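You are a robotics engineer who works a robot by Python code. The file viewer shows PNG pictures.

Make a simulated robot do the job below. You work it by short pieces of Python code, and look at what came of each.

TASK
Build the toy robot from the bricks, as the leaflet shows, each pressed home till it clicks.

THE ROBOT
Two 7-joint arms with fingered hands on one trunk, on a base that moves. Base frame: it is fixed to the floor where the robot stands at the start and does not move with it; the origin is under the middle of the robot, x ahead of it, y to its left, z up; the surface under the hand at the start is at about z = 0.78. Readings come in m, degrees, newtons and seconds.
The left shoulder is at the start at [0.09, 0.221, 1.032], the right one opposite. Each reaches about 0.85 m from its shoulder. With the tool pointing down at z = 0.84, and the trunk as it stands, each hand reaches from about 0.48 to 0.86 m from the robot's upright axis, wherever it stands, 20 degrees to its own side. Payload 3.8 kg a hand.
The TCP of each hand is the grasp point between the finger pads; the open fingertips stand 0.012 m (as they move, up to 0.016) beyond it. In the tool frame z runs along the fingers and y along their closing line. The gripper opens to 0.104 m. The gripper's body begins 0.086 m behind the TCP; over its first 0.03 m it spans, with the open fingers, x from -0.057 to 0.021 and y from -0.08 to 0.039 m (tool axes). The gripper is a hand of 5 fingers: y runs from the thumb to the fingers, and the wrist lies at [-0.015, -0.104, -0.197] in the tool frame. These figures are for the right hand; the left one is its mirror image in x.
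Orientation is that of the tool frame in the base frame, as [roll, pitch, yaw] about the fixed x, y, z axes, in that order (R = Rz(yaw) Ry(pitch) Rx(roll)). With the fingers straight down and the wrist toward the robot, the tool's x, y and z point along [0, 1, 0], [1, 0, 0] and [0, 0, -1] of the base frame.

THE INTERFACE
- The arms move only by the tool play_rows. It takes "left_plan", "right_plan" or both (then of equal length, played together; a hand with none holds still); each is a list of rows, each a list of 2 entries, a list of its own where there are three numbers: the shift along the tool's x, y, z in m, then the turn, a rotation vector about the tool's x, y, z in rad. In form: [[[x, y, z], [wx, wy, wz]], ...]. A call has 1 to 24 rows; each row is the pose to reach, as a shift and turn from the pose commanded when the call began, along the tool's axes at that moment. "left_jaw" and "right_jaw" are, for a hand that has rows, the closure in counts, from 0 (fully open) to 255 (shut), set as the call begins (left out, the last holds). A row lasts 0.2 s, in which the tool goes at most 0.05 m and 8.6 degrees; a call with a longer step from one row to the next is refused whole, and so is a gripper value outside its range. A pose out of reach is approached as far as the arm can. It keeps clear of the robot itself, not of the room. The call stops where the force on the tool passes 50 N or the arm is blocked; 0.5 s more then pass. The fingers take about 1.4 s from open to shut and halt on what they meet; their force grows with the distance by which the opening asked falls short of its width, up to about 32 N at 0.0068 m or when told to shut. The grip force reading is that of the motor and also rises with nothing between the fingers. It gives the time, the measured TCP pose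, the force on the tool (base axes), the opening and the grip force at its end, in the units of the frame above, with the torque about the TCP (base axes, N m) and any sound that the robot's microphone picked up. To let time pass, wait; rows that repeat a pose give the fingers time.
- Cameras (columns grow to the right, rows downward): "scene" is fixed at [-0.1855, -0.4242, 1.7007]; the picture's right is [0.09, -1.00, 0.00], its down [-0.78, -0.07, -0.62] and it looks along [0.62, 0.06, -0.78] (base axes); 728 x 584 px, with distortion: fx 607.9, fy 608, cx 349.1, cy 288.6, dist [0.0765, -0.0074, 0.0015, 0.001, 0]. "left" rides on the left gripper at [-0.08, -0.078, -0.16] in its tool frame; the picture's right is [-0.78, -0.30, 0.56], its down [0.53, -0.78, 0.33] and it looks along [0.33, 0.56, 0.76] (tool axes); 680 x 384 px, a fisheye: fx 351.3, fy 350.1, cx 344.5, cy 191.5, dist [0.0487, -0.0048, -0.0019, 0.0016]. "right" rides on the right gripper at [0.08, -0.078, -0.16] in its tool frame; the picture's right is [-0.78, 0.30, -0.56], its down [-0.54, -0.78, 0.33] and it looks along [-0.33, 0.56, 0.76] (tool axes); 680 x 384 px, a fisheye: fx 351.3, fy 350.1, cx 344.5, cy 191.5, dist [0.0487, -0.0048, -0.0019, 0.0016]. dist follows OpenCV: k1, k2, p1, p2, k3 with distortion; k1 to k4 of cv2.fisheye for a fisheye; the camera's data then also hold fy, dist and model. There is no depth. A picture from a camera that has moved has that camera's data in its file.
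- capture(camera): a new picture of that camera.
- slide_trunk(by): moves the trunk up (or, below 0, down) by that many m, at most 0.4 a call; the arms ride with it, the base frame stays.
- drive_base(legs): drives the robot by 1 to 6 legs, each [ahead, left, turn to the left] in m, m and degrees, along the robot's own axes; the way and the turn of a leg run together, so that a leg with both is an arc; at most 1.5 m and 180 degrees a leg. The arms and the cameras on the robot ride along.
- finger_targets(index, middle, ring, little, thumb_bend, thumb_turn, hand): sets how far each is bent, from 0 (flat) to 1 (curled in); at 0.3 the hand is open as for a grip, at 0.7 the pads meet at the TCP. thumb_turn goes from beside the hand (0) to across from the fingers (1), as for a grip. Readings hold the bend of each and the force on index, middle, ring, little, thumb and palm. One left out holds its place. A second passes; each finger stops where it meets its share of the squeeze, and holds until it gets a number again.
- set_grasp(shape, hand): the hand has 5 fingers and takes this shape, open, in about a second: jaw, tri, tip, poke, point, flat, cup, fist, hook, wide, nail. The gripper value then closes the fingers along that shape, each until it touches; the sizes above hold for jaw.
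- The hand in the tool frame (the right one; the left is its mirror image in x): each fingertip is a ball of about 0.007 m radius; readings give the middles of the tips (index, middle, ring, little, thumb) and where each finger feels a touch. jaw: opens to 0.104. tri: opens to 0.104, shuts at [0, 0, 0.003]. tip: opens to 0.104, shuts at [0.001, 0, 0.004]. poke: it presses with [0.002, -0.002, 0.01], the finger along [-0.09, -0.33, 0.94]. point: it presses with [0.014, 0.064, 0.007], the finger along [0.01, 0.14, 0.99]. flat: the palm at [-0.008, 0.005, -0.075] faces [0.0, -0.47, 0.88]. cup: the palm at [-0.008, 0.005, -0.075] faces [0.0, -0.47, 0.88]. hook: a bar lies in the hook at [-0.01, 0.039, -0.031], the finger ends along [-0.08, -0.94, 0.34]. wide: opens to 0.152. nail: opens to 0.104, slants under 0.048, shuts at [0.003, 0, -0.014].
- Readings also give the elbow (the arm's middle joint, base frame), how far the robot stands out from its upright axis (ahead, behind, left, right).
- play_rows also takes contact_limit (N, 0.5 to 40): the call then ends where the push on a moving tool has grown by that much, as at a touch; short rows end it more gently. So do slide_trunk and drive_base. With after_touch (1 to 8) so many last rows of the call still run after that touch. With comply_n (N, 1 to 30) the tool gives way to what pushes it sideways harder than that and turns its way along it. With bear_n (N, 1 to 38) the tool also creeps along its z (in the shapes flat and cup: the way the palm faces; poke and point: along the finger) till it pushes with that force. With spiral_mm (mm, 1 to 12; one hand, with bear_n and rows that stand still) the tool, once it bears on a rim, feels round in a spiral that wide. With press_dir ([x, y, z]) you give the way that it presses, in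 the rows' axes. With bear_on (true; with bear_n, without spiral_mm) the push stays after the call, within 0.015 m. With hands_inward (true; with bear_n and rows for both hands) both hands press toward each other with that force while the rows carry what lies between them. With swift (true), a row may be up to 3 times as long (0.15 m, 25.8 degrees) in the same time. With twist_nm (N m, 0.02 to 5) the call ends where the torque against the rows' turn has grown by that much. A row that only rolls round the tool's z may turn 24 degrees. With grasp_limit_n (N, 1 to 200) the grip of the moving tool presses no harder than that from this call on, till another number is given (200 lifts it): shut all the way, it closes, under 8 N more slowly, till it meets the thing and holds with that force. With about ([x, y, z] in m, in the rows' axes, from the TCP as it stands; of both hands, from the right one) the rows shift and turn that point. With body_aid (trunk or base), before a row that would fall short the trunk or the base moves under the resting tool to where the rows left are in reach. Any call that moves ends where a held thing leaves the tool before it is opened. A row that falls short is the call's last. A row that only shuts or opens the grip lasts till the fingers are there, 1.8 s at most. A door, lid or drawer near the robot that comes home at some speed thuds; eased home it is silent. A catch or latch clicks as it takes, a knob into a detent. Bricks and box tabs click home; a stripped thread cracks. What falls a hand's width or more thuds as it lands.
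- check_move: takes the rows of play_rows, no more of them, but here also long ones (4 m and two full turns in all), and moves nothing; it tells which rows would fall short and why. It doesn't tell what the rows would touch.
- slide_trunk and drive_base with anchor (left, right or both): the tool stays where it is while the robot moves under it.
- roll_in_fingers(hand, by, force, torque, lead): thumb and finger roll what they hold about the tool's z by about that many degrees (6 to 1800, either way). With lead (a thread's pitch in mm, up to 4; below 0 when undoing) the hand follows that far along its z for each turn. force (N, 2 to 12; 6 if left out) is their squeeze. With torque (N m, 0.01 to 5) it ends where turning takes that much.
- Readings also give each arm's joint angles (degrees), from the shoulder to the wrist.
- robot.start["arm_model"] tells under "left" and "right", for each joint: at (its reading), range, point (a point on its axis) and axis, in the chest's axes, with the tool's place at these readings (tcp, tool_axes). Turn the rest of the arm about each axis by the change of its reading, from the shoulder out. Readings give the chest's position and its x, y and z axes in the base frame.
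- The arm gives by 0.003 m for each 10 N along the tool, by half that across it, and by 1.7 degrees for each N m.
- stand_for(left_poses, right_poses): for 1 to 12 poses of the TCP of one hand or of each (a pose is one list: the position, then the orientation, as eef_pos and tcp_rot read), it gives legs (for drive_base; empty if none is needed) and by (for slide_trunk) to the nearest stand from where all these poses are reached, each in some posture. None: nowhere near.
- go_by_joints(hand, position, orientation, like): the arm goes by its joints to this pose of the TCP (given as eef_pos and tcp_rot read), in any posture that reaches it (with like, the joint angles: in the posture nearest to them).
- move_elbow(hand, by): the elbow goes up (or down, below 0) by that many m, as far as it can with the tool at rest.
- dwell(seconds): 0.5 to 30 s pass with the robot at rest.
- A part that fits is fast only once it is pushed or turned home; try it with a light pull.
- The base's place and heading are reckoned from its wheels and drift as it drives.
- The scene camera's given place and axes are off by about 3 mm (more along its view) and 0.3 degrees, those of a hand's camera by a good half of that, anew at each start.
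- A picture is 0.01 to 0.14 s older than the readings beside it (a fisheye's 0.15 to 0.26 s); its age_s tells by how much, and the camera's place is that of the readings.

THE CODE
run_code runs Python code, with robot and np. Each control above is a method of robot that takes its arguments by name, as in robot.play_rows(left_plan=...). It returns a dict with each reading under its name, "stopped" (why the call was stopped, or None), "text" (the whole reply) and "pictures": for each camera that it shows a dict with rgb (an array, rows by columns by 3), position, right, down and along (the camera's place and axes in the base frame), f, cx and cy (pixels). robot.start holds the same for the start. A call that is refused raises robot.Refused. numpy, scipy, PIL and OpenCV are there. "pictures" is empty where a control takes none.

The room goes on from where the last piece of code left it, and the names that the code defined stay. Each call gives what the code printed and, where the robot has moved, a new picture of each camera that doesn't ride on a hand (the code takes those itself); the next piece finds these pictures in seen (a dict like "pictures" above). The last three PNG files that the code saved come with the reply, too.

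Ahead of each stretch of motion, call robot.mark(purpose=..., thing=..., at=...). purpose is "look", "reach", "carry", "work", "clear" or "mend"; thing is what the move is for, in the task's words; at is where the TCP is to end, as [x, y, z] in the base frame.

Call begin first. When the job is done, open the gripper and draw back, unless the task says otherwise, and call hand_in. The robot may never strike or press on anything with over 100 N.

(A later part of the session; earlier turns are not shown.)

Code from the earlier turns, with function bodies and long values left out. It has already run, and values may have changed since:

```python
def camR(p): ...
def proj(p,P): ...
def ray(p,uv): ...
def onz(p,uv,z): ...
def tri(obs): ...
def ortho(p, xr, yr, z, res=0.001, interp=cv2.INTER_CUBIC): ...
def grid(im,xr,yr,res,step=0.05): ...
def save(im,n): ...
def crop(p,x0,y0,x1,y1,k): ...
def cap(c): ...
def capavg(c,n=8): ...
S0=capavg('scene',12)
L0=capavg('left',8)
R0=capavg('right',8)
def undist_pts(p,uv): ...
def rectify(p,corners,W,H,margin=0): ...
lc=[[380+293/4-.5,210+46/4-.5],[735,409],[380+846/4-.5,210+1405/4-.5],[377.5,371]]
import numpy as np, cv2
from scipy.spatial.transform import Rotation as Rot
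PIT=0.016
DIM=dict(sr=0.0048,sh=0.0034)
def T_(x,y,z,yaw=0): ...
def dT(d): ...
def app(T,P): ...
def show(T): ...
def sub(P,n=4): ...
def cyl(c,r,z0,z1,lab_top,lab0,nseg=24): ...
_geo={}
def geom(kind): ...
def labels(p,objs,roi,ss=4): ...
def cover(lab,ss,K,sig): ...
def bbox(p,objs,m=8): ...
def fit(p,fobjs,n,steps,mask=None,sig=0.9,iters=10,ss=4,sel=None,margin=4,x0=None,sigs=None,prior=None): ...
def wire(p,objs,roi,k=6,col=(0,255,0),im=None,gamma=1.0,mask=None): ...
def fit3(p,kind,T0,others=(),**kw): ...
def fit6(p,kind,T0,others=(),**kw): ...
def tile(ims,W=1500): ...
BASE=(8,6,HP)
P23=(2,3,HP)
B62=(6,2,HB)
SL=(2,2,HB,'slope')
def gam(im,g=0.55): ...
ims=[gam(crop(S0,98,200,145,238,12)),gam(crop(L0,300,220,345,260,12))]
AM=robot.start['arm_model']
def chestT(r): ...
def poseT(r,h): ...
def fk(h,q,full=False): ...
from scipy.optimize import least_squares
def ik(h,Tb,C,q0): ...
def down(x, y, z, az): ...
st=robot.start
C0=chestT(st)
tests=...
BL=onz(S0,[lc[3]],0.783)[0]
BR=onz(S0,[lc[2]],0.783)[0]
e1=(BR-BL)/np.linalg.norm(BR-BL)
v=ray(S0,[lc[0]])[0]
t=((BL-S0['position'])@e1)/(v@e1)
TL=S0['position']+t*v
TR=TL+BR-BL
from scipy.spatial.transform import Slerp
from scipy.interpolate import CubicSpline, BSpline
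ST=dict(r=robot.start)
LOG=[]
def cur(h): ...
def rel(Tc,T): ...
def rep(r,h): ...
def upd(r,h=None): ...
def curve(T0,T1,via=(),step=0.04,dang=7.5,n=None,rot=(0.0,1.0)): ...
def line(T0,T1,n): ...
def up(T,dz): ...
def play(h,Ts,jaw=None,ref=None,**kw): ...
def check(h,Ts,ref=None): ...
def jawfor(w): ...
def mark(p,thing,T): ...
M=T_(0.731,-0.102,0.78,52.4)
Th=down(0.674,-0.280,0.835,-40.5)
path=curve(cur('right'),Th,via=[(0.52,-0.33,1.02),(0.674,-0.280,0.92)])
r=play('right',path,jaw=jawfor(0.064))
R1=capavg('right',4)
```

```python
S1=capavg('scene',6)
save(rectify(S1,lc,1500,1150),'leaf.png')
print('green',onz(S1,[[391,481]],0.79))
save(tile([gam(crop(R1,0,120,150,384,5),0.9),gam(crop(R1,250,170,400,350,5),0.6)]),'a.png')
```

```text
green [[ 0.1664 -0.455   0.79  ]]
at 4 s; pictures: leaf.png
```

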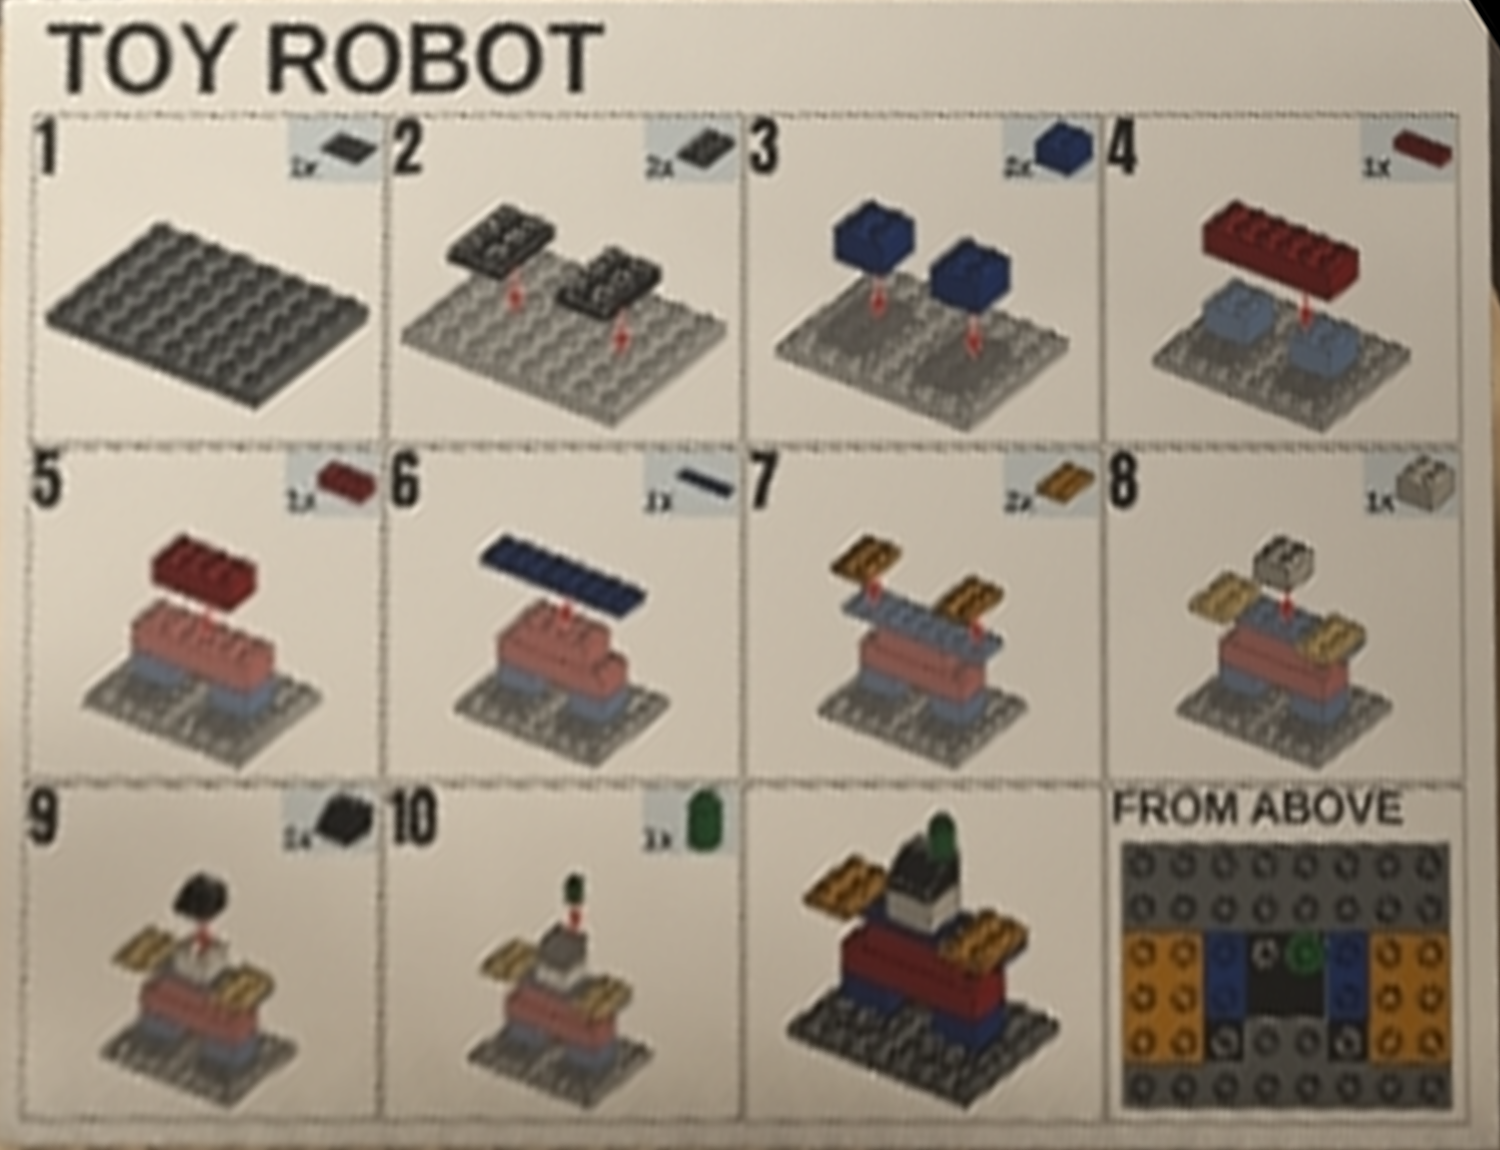

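View /workdir/runs/start0/a.png

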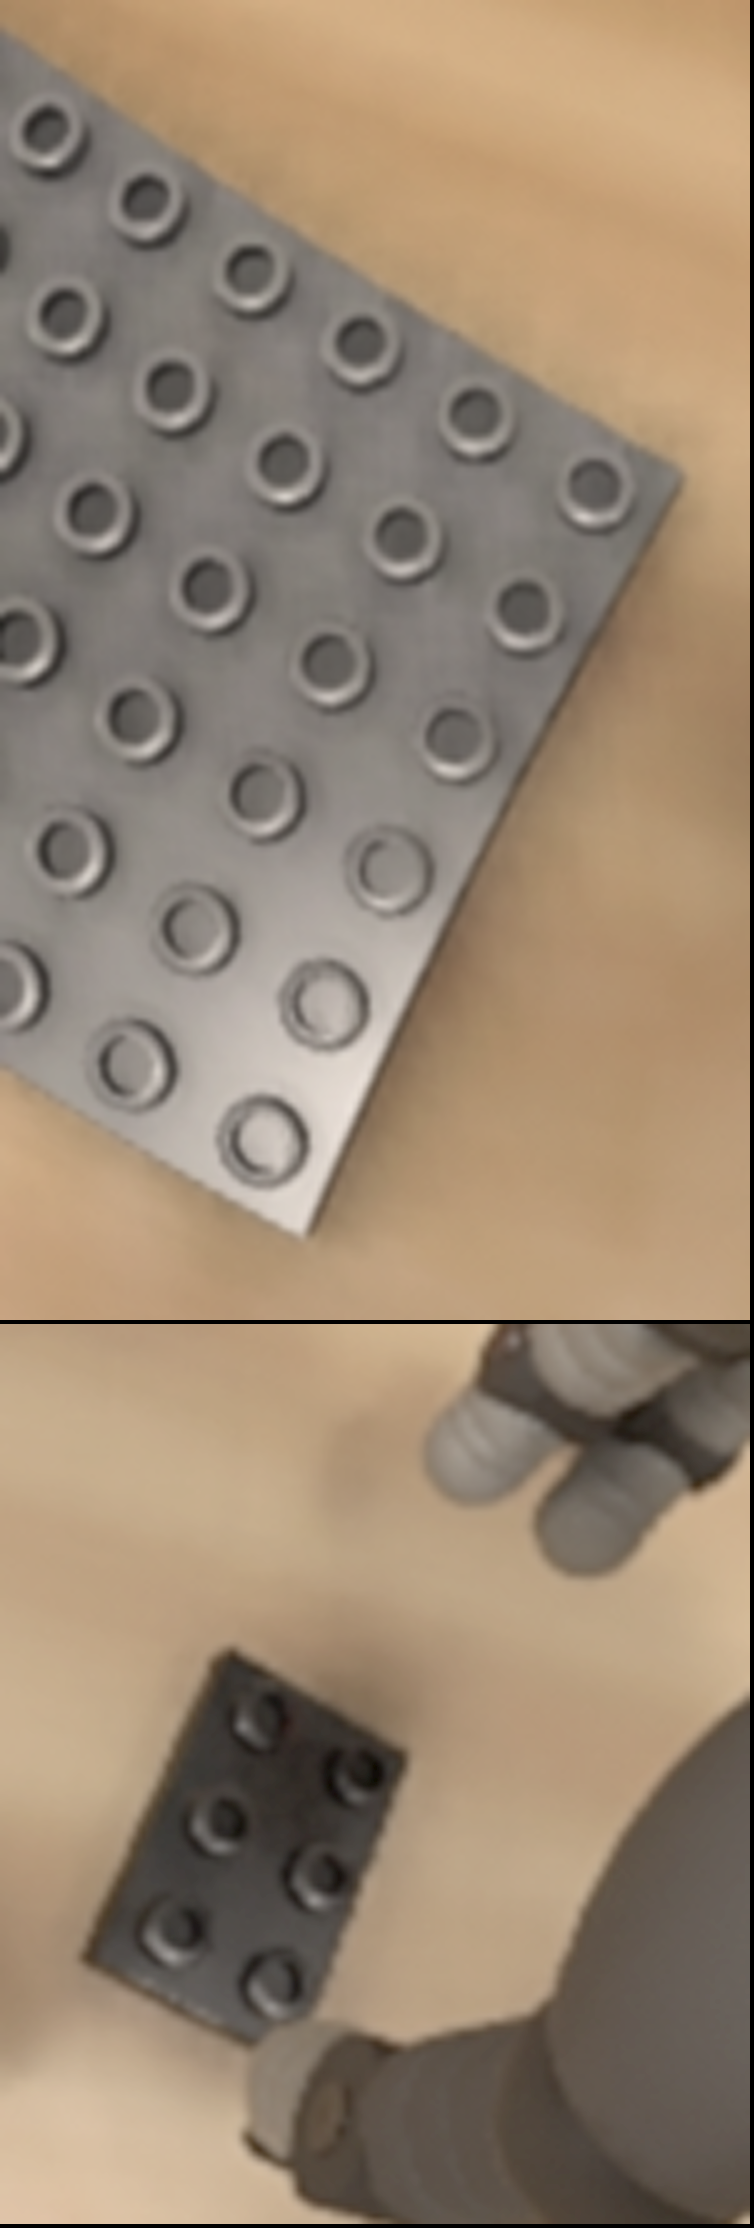

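```python
src=open('bf.py').read()
src=src.replace("NL=16","NL=24").replace("DIM=dict(sr=0.0048,sh=0.0034)","DIM=dict(sr=0.0047,sh=0.0040,ri=0.003,ch=0.0008)")
src=src.replace("    for s in studs: F+=cyl(s,DIM['sr'],h,h+DIM['sh'],5,6,16)\n","""    for s in studs:
        ch=DIM['ch']; zt=h+DIM['sh']; sr=DIM['sr']
        F+=cyl(s,sr,h,zt-ch,5,6,16)[:-1]
        an=np.arange(17)*2*np.pi/16; cs=np.c_[np.cos(an),np.sin(an)]
        for i in range(16):
            am=(an[i]+an[i+1])/2
            F.append((np.array([[*(s+sr*cs[i]),zt-ch],[*(s+sr*cs[i+1]),zt-ch],[*(s+(sr-ch)*cs[i+1]),zt],[*(s+(sr-ch)*cs[i]),zt]]),np.array([np.cos(am),np.sin(am),1]),16+i//2))
        F.append((np.c_[s+(sr-ch)*cs[:-1],np.full(16,zt)],np.array([0,0,1.]),5))
        F.append((np.c_[s+DIM['ri']*cs[:-1],np.full(16,zt)],np.array([0,0,1.]),15))
""")
src=src.replace("(x1-x0)*ss),np.uint8)","(x1-x0)*ss),np.uint16)")
src=src.replace("lab=np.where((lab>0)&(l>=6)&(l<14),lab-l+6,lab)","lab=np.where((lab>0)&(((l>=5)&(l<14))|(l>=16)),lab-l+6,lab)")
src=src.replace("def cover(lab,ss,K,sig):\n","def cover(lab,ss,K,sig,lut=None):\n    if lut is not None: lab=lut[lab]\n")
src=src.replace("""sg=np.hypot(sig,ex); B=cover(labels(p,objs,roi,ss),ss,K,sg); H,W=B.shape[:2]
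        own=sum(B[...,1+i*NL:1+(i+1)*NL].sum(-1) for i in so)""","""sg=np.hypot(sig,ex); lab=labels(p,objs,roi,ss); pres=np.union1d([0],np.nonzero(np.bincount(lab.ravel()))[0]).astype(int)
        lut=np.full(K,len(pres)); lut[pres]=np.arange(len(pres)); K=len(pres)+1
        B=cover(lab,ss,K,sg,lut); H,W=B.shape[:2]
        own=B[...,[j for j,l in enumerate(pres) if l>0 and (l-1)//NL in so]].sum(-1)""")
src=src.replace("roi,ss),ss,K,sg)[M]","roi,ss),ss,K,sg,lut)[M]")
src+='''
def fit6(p,kind,T0,others=(),**kw):
    v=T0[:3,3]-p['position']; dist=np.linalg.norm(v); v=v/dist; a=np.cross(v,[0.3,0.2,1]); a/=np.linalg.norm(a); Bv=np.array([a,np.cross(v,a),v])
    f=lambda x:[(kind,T_(*(x[:3]@Bv))@T0@dT(np.r_[0,0,0,x[3:6]]))]+list(others)
    s=0.4*dist/p['f']; R=max(kind[0],kind[1])*PIT/2; r2=min(kind[0],kind[1])*PIT/2
    r=fit(p,f,6,[s,s,s*dist/R,2*s/r2,2*s/r2,s/R],sel=[0],**kw); r['T']=r['objs'][0][1]; return r
def fit4(p,kind,T0,others=(),**kw):
    v=T0[:3,3]-p['position']; dist=np.linalg.norm(v); v=v/dist
    f=lambda x:[(kind,T_(*(np.r_[x[:2],0]+x[3]*v))@T0@T_(0,0,0,np.degrees(x[2])))]+list(others)
    s=0.4*dist/p['f']; R=max(kind[0],kind[1])*PIT/2
    r=fit(p,f,4,[s,s,s/R,s*dist/R],sel=[0],**kw); r['T']=r['objs'][0][1]; return r
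'''
open('bf.py','w').write(src); exec(src)
def polymask(polys,circ=()):
    m=np.zeros((384,680),np.uint8)
    for P in polys: cv2.fillPoly(m,[np.array(P,np.int32)],1)
    for (u,v,r) in circ: cv2.circle(m,(int(u),int(v)),int(r),1,-1)
    return m>0
r=fit3(R1,BASE,M); print(show(r['T']),r['rms']); Tb=r['T']
r=fit6(R1,BASE,Tb,sigs=[]); print(show(r['T']),r['rms'],r['sd']); Tb6=r['T']
def fo(x):
    DIM.update(sr=0.0047+x[0],sh=0.004+x[1],ri=0.003+x[2],ch=0.0008+x[3]); _geo.clear(); return [(BASE,Tb6@dT(np.r_[x[4:7],0,0,0]))]
r=fit(R1,fo,7,[2e-4]*7,sigs=[],iters=6); print(r['x'],r['sd'],r['rms'],DIM)
for sg in (0.6,0.75,0.9,1.1):
    r=fit6(R1,BASE,Tb6,sigs=[],sig=sg,iters=3); print(sg,show(r['T']),r['rms'])
save(tile([wire(R1,r['objs'],r['roi'],5),cv2.resize(r['syn'],None,fx=5,fy=5,interpolation=cv2.INTER_CUBIC)]),'a.png')
```

```text
pos [ 730.86 -102.09  780.  ] rpy [ 0.    0.   51.61] 17.974425639996884
pos [ 731.38 -101.97  776.25] rpy [-1.73  2.16 51.44] 17.84673050122915 [0.     0.0001 0.0002 0.003  0.0029 0.0008]
[-0.      0.0036  0.0012 -0.0003 -0.0001 -0.     -0.0028] [0.     0.0001 0.     0.0001 0.     0.     0.0001] 17.737880350019044 {'sr': np.float64(0.004693065507266349), 'sh': np.float64(0.007577491455704073), 'ri': np.float64(0.004214120809004702), 'ch': np.float64(0.0004981461717741511)}
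0.6 pos [ 731.48 -102.    775.48] rpy [-1.92  1.72 51.45] 18.32970147086096
0.75 pos [ 731.5  -102.03  775.32] rpy [-2.04  1.67 51.44] 18.104251366796866
0.9 pos [ 731.43 -102.06  775.68] rpy [-1.83  1.52 51.46] 17.877273348984204
1.1 pos [ 731.41 -102.11  775.64] rpy [-2.07  1.56 51.45] 17.605367282083783
at 4 s; pictures: a.png
```

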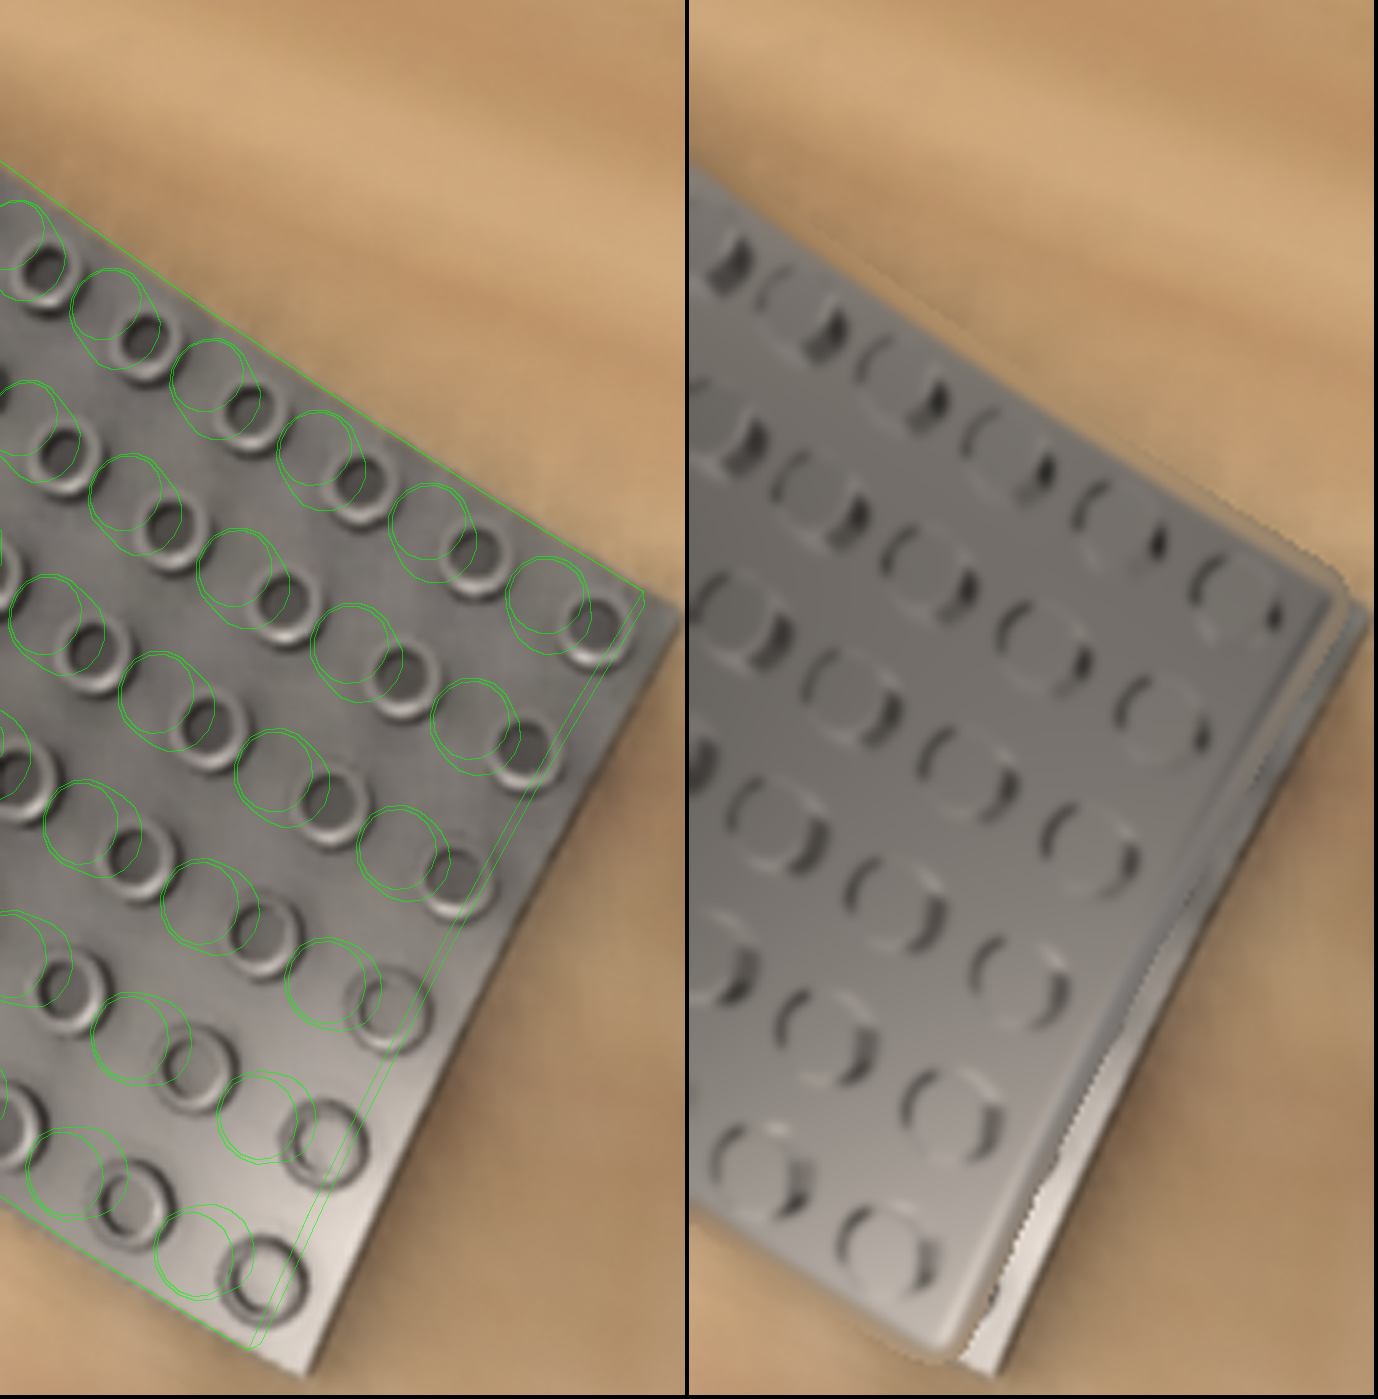

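```python
DIM.update(sr=0.0047,sh=0.0040,ri=0.003,ch=0.0008)
r=fit3(R1,BASE,T_(0.7305,-0.1065,0.78,52.4),sigs=[4,4,3,2.5,1.7,1.7,1]); print(show(r['T']),r['rms']); Tb=r['T']
r=fit6(R1,BASE,Tb,sigs=[1,1]); print(show(r['T']),r['rms'],r['sd']); Tb6=r['T']
r=fit(R1,fo,7,[2e-4]*7,sigs=[],iters=8); print(r['x'],r['sd'],r['rms'],DIM)
for sg in (0.6,0.75,0.9,1.1):
    r=fit6(R1,BASE,Tb6,sigs=[],sig=sg,iters=3); print(sg,show(r['T']),r['rms'])
save(tile([wire(R1,r['objs'],r['roi'],4),cv2.resize(r['syn'],None,fx=4,fy=4,interpolation=cv2.INTER_CUBIC)]),'a.png')
```

```text
pos [ 726.88 -106.75  780.  ] rpy [ 0.    0.   52.38] 10.441987856017848
pos [ 727.19 -106.65  778.73] rpy [-0.52  0.31 52.31] 10.117928278561832 [0.     0.     0.     0.0009 0.0009 0.0002]
[-0.      0.0007  0.0003  0.0001  0.      0.     -0.0006] [0. 0. 0. 0. 0. 0. 0.] 9.882920973033437 {'sr': np.float64(0.004674152565325203), 'sh': np.float64(0.004729011098046717), 'ri': np.float64(0.0033093625210161596), 'ch': np.float64(0.0008708380902470432)}
0.6 pos [ 727.16 -106.61  778.21] rpy [-0.3   0.31 52.33] 10.35482370047297
0.75 pos [ 727.14 -106.63  778.2 ] rpy [-0.35  0.36 52.32] 9.973746560740521
0.9 pos [ 727.14 -106.63  778.21] rpy [-0.39  0.3  52.33] 9.896047211295308
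1.1 pos [ 727.15 -106.63  778.24] rpy [-0.41  0.27 52.33] 10.09902126262654
at 4 s; pictures: a.png
```

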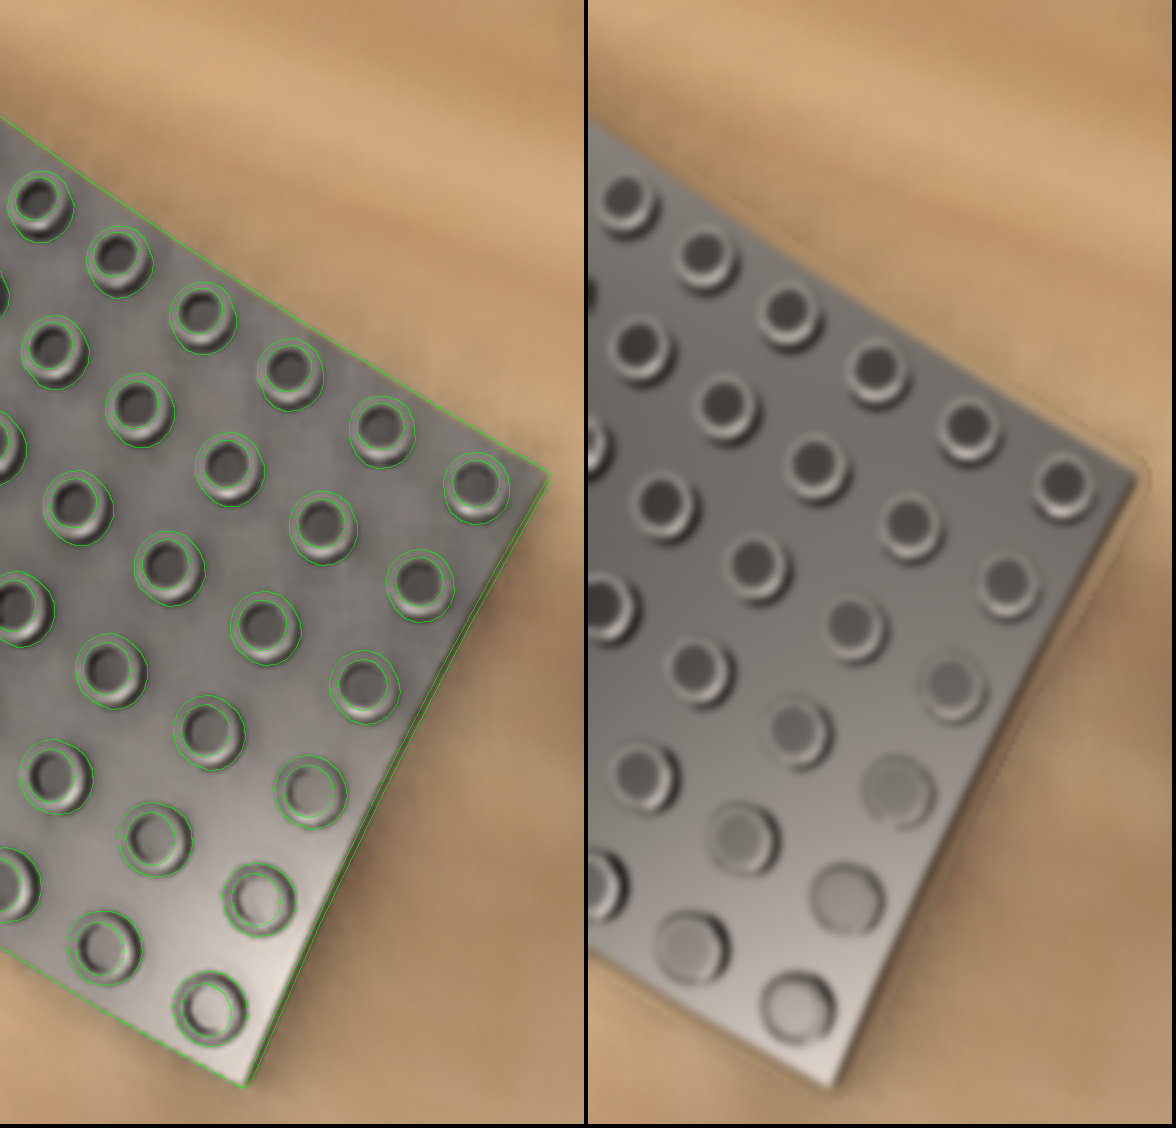

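```python
DIM.update(sr=0.0047,sh=0.0046,ri=0.0032,ch=0.0008)
r1=ST['r']; Tt=poseT(r1,'right')
tips=app(Tt,r1['right_fingertips']); print(proj(R1,tips))
def camT(p):
    T=np.eye(4); R=camR(p).T; U,_,Vt=np.linalg.svd(R); T[:3,:3]=U@Vt; T[:3,3]=p['position']; return T
print(show(np.linalg.inv(Tt)@camT(R1)),show(np.linalg.inv(poseT(robot.start,'right'))@camT(R0)))
mk=polymask([[(298,308),(330,305),(330,360),(298,345)]])
ims=[]
for z in (0.78,0.7785):
    r=fit3(R1,P23,T_(0.671,-0.283,z,49.5),mask=mk,sigs=[4,4,3,2.5,1.7,1]); print(show(r['T']),r['rms'])
Tk=r['T']; ims.append(wire(R1,r['objs'],r['roi'],6,gamma=0.6))
r=fit4(R1,P23,Tk,mask=mk,sigs=[]); print(show(r['T']),r['rms'],r['sd'])
r=fit3(R1,B62,T_(0.799,-0.252,0.7785,54.7),sigs=[4,4,3,2.5,1.7,1]); print(show(r['T']),r['rms'])
r=fit4(R1,B62,r['T'],sigs=[]); print(show(r['T']),r['rms'],r['sd']);r=fit6(R1,B62,r['T'],sigs=[]); print(show(r['T']),r['rms'],r['sd']); ims.append(wire(R1,r['objs'],r['roi'],5,gamma=0.8))
def drawtips(p,tips,roi,k,im,rad=0.007):
    for t in tips:
        u=(proj(p,t)-roi[:2]+.5)*k-.5; rr=rad/np.linalg.norm(t-p['position'])*p['f']*k
        cv2.circle(im,(int(u[0]*16),int(u[1]*16)),int(rr*16),(0,255,255),1,cv2.LINE_AA,4)
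    return im
roi=(280,160,400,360); ims.append(drawtips(R1,tips,roi,4,crop(R1,*roi,4)))
save(tile(ims,1500),'a.png')
for nm,p,T0 in [('L',L0,T_(0.729,-0.101,0.78,52.4)),('R',R0,T_(0.7333,-0.1042,0.78,52.4))]:
    r=fit6(p,BASE,T0,sigs=[1]); print(nm,show(r['T']),r['rms'],r['sd'])
```

```text
[[344.8805 198.0841]
 [365.4442 211.8522]
 [443.0093 272.8667]
 [471.1841 283.1255]
 [310.0805 325.6583]]
pos [  81.39  -76.47 -158.82] rpy [ 23.49  33.91 159.11] pos [  79.4   -73.82 -160.83] rpy [ 23.5   33.73 159.03]
pos [ 670.71 -282.44  780.  ] rpy [ 0.   0.  50.1] 6.887292309118324
pos [ 670.77 -283.22  778.5 ] rpy [ 0.    0.   50.05] 6.715915457520257
pos [ 670.69 -284.02  777.3 ] rpy [ 0.    0.   49.83] 6.742186822048979 [0.     0.     0.0011 0.0003]
pos [ 798.07 -252.72  778.5 ] rpy [ 0.    0.   54.75] 5.000409342695058
pos [ 798.17 -252.78  778.35] rpy [ 0.    0.   54.74] 5.010268476666208 [0.     0.     0.0003 0.0001]
pos [ 798.34 -252.94  778.36] rpy [-0.66  0.13 54.69] 4.912451336014704 [0.     0.     0.0001 0.0018 0.0011 0.0007]
L pos [ 727.11 -101.06  783.03] rpy [ 0.35  0.37 52.37] 6.567803381842402 [0.     0.     0.0004 0.0017 0.0017 0.0008]
R pos [ 733.41 -103.91  780.1 ] rpy [ 0.03 -0.34 52.48] 5.468603429263917 [0.0001 0.     0.0006 0.0016 0.0017 0.0008]
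at 4 s; pictures: a.png
```

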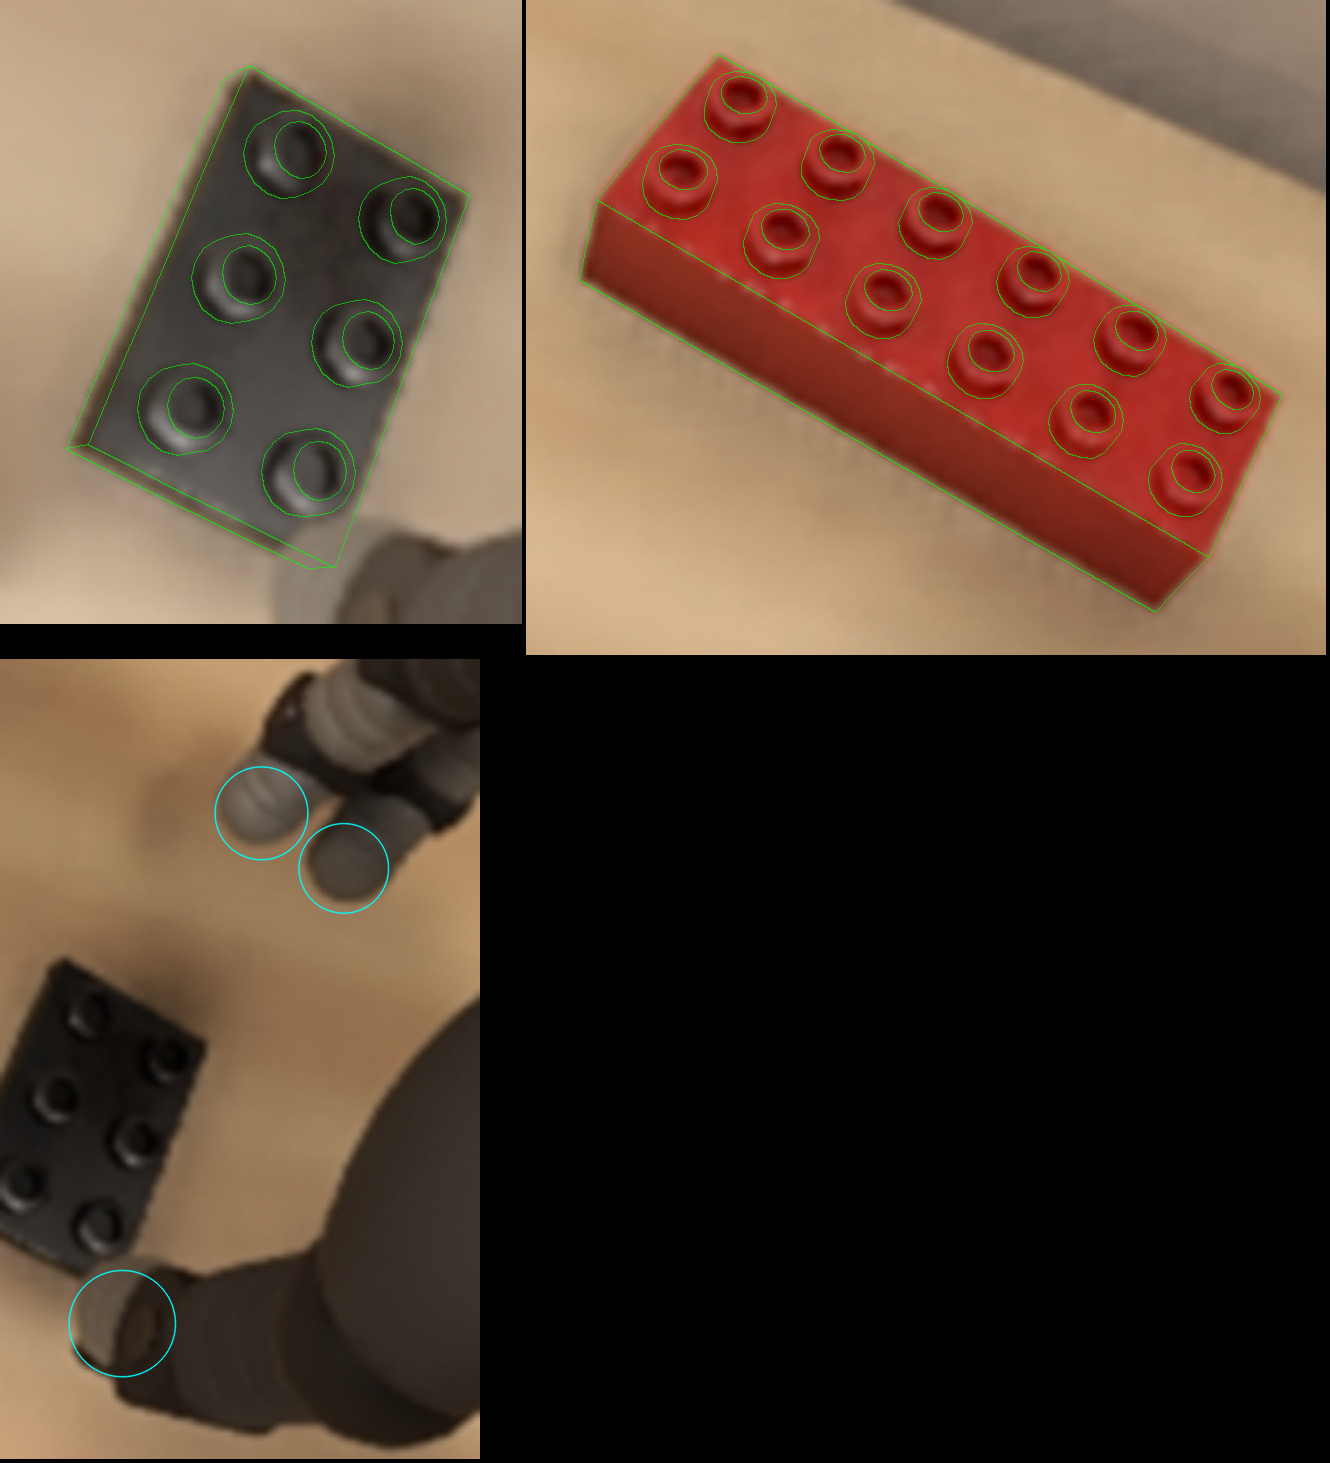

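```python
CM={'right':Th.copy(),'left':poseT(robot.start,'left')}   # commanded poses as I track them
Tg=down(0.6712,-0.2830,0.786,-40.0)
mark('reach','black 2x3 plate (first foot)',up(Tg,0.005))
T0=cur('right')
path=curve(T0,up(Tg,0.012),via=[Tg[:3,3]+[0,0,0.03]],n=4)+line(up(Tg,0.012),Tg,6)
r=play('right',path,contact_limit=2.5)
print(r['right_fingertips'])
R2=capavg('right',3); save(crop(R2,140,84,540,384,3),'r.png')
print(show(np.linalg.inv(cur('right'))@camT(R2)))
```

```text
t=7.1 stop=stopped in row 10 (right hand): the force on the tool changed by as much as was asked; the commanded pose now lies on the row's line, as far along as the tool got right: pos [ 672.5 -281.   791.5] rot [179.8, -0.1, 49.8] F [-0.3, -0.9, 1.6] M [-0.06, -0.04, -0.03] open 0.0641 grip 0.0 ff [0.3, 0.9, 0.0, 0.1, 0.0, 0.1]
   > right joints allow a turn about the tool's z of: [30.0, -120.0]
   > stopped in row 10 (right hand): the force on the tool changed by as much as was asked; the commanded pose now lies on the row's line, as far along as the tool got
[[0.008, 0.0379, 0.0034], [-0.0083, 0.0393, 0.0035], [-0.0244, -0.0071, -0.055], [-0.036, -0.0085, -0.0627], [-0.0003, -0.0417, 0.0034]]
pos [  79.65  -76.72 -161.73] rpy [ 23.75  33.81 159.22]
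at 7 s; pictures: scene, r.png
```

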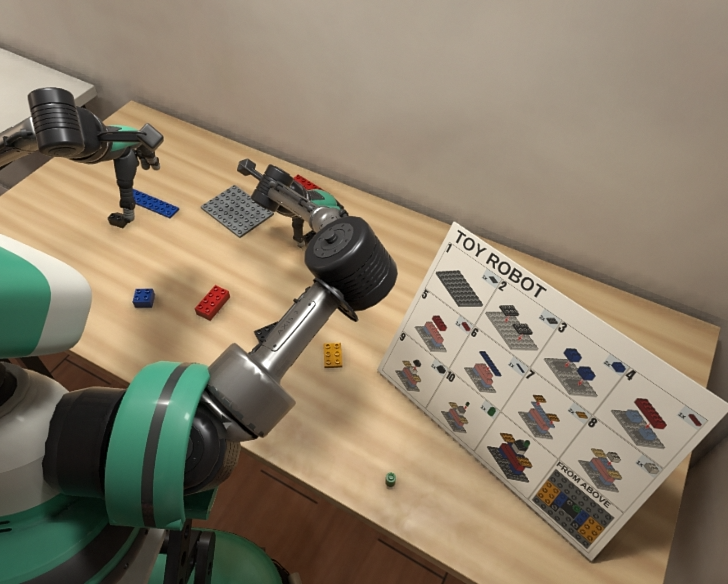

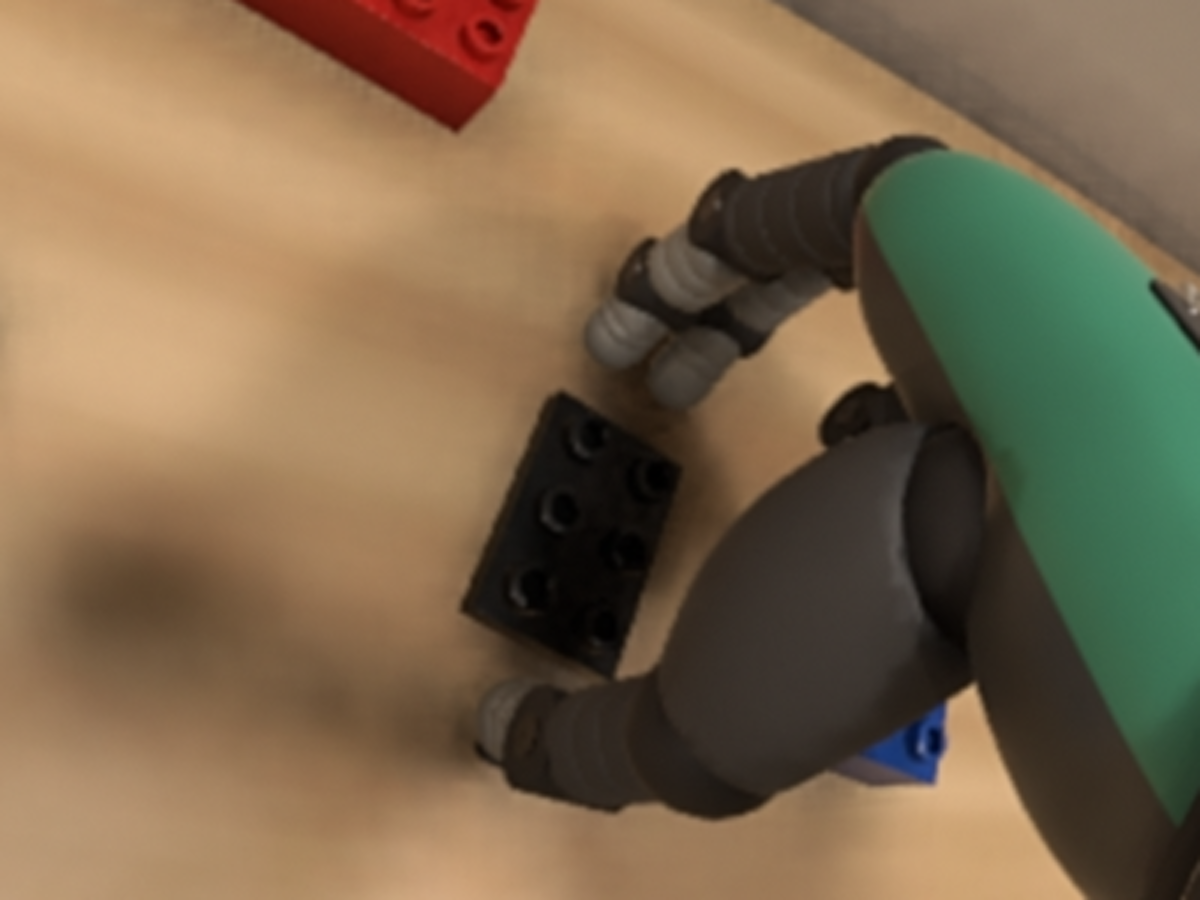

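```python
MNT={'right':np.eye(4)}
MNT['right'][:3,:3]=Rot.from_euler('xyz',[23.58,33.82,159.12],degrees=True).as_matrix(); MNT['right'][:3,3]=[0.0802,-0.0765,-0.1603]
def at(p,T,h='right'):
    q=dict(p); C=T@MNT[h]; q['position']=C[:3,3].copy(); q['right'],q['down'],q['along']=C[:3,0].copy(),C[:3,1].copy(),C[:3,2].copy(); q['T']=T.copy(); return q
Tn=down(0.6712,-0.2830,0.791,-40.0)
q=at(R2,Tn)
mk=polymask([[(298,308),(365,300),(365,360),(298,345)]],[(366,209,12)])
r=fit3(q,P23,T_(0.671,-0.283,0.78,50),mask=mk,sigs=[4,4,3,2.5,1.7,1]); print(show(r['T']),r['rms'])
r=fit4(q,P23,r['T'],mask=mk,sigs=[1]); print(show(r['T']),r['rms'],r['sd']); print('in tool',show(np.linalg.inv(Tn)@r['T']))
r6=fit6(q,P23,r['T'],mask=mk,sigs=[]); print(show(r6['T']),r6['rms'],r6['sd'])
roi=(280,160,400,360)
tp=np.mean([r1['right_fingertips'],ST['r']['right_fingertips']],0)
save(drawtips(q,app(Tn,tp),roi,6,wire(q,r['objs'],roi,6,gamma=0.55)),'a.png')
q1=at(R1,Th)
r=fit3(q1,P23,T_(0.671,-0.283,0.78,50),mask=polymask([[(298,308),(330,305),(330,360),(298,345)]]),sigs=[4,4,3,2.5,1.7,1]); r=fit4(q1,P23,r['T'],mask=polymask([[(298,308),(330,305),(330,360),(298,345)]]),sigs=[1]); print('hover',show(r['T']))
r=fit3(q1,B62,T_(0.799,-0.252,0.78,54.7),sigs=[4,4,3,2.5,1.7,1]); r=fit6(q1,B62,r['T'],sigs=[1]); print('hover red',show(r['T']))
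r=fit3(q1,BASE,T_(0.728,-0.106,0.78,52.4),sigs=[4,4,3,2.5,1.7,1]); r=fit6(q1,BASE,r['T'],sigs=[1]); print('hover base',show(r['T']))
```

```text
pos [ 671.18 -282.95  780.  ] rpy [ 0.    0.   49.52] 6.22403480049377
pos [ 671.38 -284.49  777.54] rpy [ 0.    0.   49.47] 5.9157931752319 [0.     0.     0.0012 0.0003]
in tool pos [-1.02  1.09 13.46] rpy [180.     0.     0.53]
pos [ 671.42 -285.63  776.55] rpy [-1.63  2.13 49.89] 5.993402242688662 [0.0001 0.     0.0004 0.0051 0.005  0.002 ]
hover pos [ 670.7  -283.37  778.85] rpy [ 0.    0.   49.63]
hover red pos [ 798.48 -252.87  780.48] rpy [-1.07 -0.11 54.48]
hover base pos [ 727.68 -106.31  780.14] rpy [-0.58  0.04 52.2 ]
at 7 s; pictures: a.png
```

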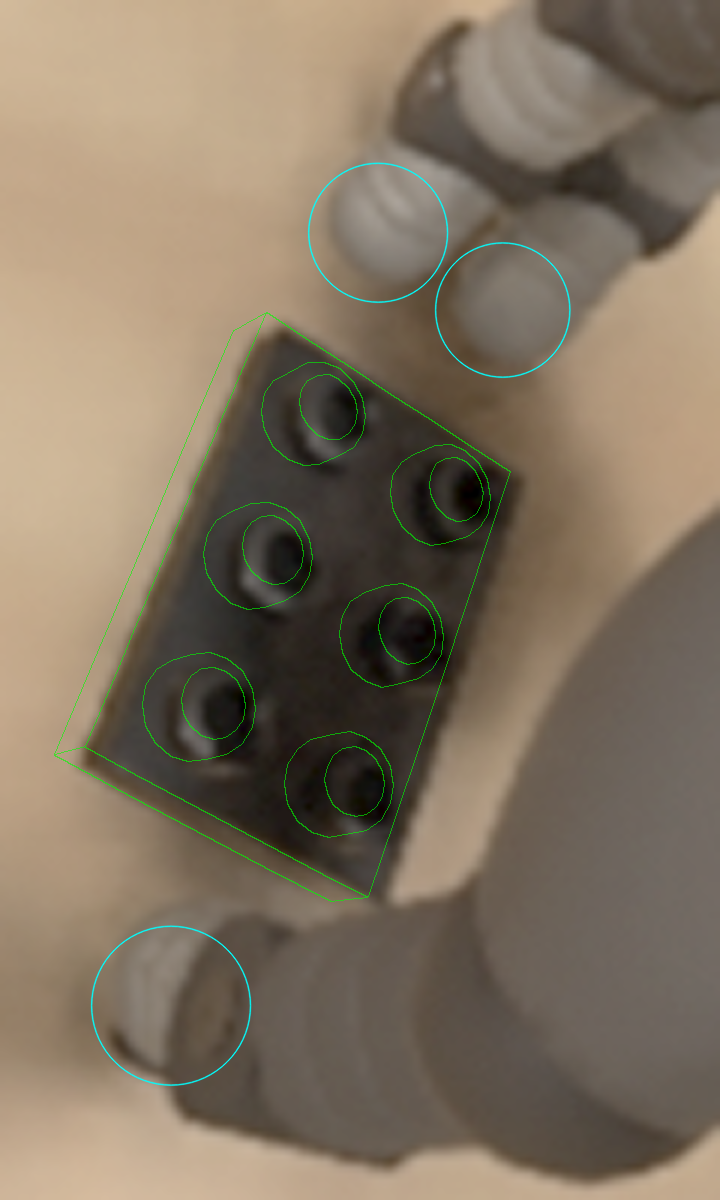

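```python
src=open('bf.py').read()
src=src.replace("lut[pres]=np.arange(len(pres)); K=len(pres)+1\n","""lut[pres]=np.arange(len(pres))
        if ex>1.2:
            grp=np.where(pres>0,1+((pres-1)//NL)*NL,0); u_,inv=np.unique(grp,return_inverse=True); lut[:]=len(u_); lut[pres]=inv; pres=u_
        K=len(pres)+1
""")
src=src.replace("s=max(np.median(e)*2.5,4)","s=max(np.median(e)*2.5,smin if ex==0 else 50)").replace("sigs=None,prior=None)","sigs=None,prior=None,smin=20)")
src=src.replace("[2.5,2.5,1.7,1.7,1.0]","[4,4,3,2.5,1.7,1.3,1.0,1.0]")
src=src.replace("if tot[0]>20:","if tot[0]>20 and ex<=1.2:")
open('bf.py','w').write(src); D_=dict(DIM); exec(src); DIM.update(D_)
mk=polymask([[(298,312),(365,305),(365,360),(298,345)]],[(365,211,11)])
r=fit3(q,P23,T_(0.671,-0.283,0.78,50),mask=mk); print(show(r['T']),r['rms'],r['it']); print('in tool',show(np.linalg.inv(Tn)@r['T']))
r4=fit4(q,P23,r['T'],mask=mk,sigs=[1]); print(show(r4['T']),r4['rms'],r4['sd']); 
save(tile([wire(q,r['objs'],r['roi'],6,gamma=0.55),wire(q,r4['objs'],r['roi'],6,gamma=0.55)]),'a.png')
mk1=polymask([[(298,308),(330,305),(330,360),(298,345)]])
r=fit3(q1,P23,T_(0.671,-0.283,0.78,50),mask=mk1);print('hover',show(r['T']),r['rms']); r=fit4(q1,P23,r['T'],mask=mk1,sigs=[1]); print('hover',show(r['T']))
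```

```text
pos [ 669.9  -284.48  780.  ] rpy [ 0.   0.  49.1] 5.4270719517992925 17
in tool pos [-1.97 -0.05 11.  ] rpy [180.    0.    0.9]
pos [ 669.93 -285.89  777.98] rpy [ 0.   0.  49.2] 5.131188704265412 [0.     0.     0.0012 0.0002]
hover pos [ 670.78 -282.65  780.  ] rpy [ 0.   0.  49.9] 6.679414863955833
hover pos [ 670.73 -283.35  778.77] rpy [ 0.   0.  49.7]
at 7 s; pictures: a.png
```

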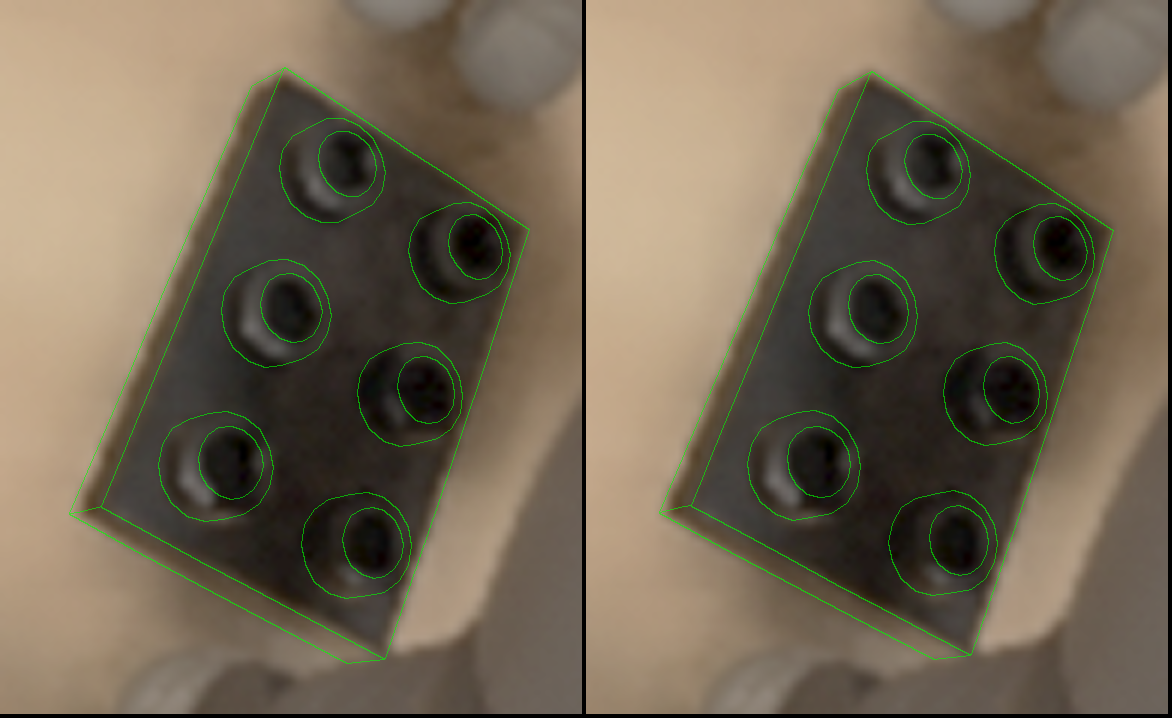

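```python
CM['right']=Tn.copy()
def go(h,Ts,jaw=None,**kw):
    r=play(h,Ts,jaw=jaw,ref=CM[h],**kw)
    if r['stopped'] is None and 'bear_n' not in kw: CM[h]=Ts[-1].copy()
    else: print('   !! commanded pose uncertain')
    return r
T1=Tn@T_(-0.001,0,-0.0015,0.6)
r=go('right',[T1]*5,jaw=255,grasp_limit_n=15)
print(r['right_fingertips'],[ (k,v) for k,v in r.items() if 'touch' in k])
R3=capavg('right',3); save(gam(crop(R3,240,150,440,384,5),0.6),'r.png')
```

```text
t=8.6 stop=None right: pos [ 672.2 -280.8  793.6] rot [179.8, -0.1, 49.2] F [-1.2, 0.3, 2.3] M [0.02, 0.03, 0.01] open 0.0405 grip 5.3 ff [1.2, 1.5, 0.0, 0.0, 3.4, 0.1]
   > right joints allow a turn about the tool's z of: [30.0, -120.0]
[[0.009, 0.0252, 0.004], [-0.0088, 0.0261, 0.0036], [-0.0253, -0.0064, -0.058], [-0.0372, -0.0087, -0.0628], [-0.0003, -0.0289, 0.0032]] [('right_touch', [[0.0093, 0.0219, 0.0075], [-0.0077, 0.0223, 0.008], None, None, [0.0002, -0.0245, 0.0086]])]
at 9 s; pictures: scene, r.png
```

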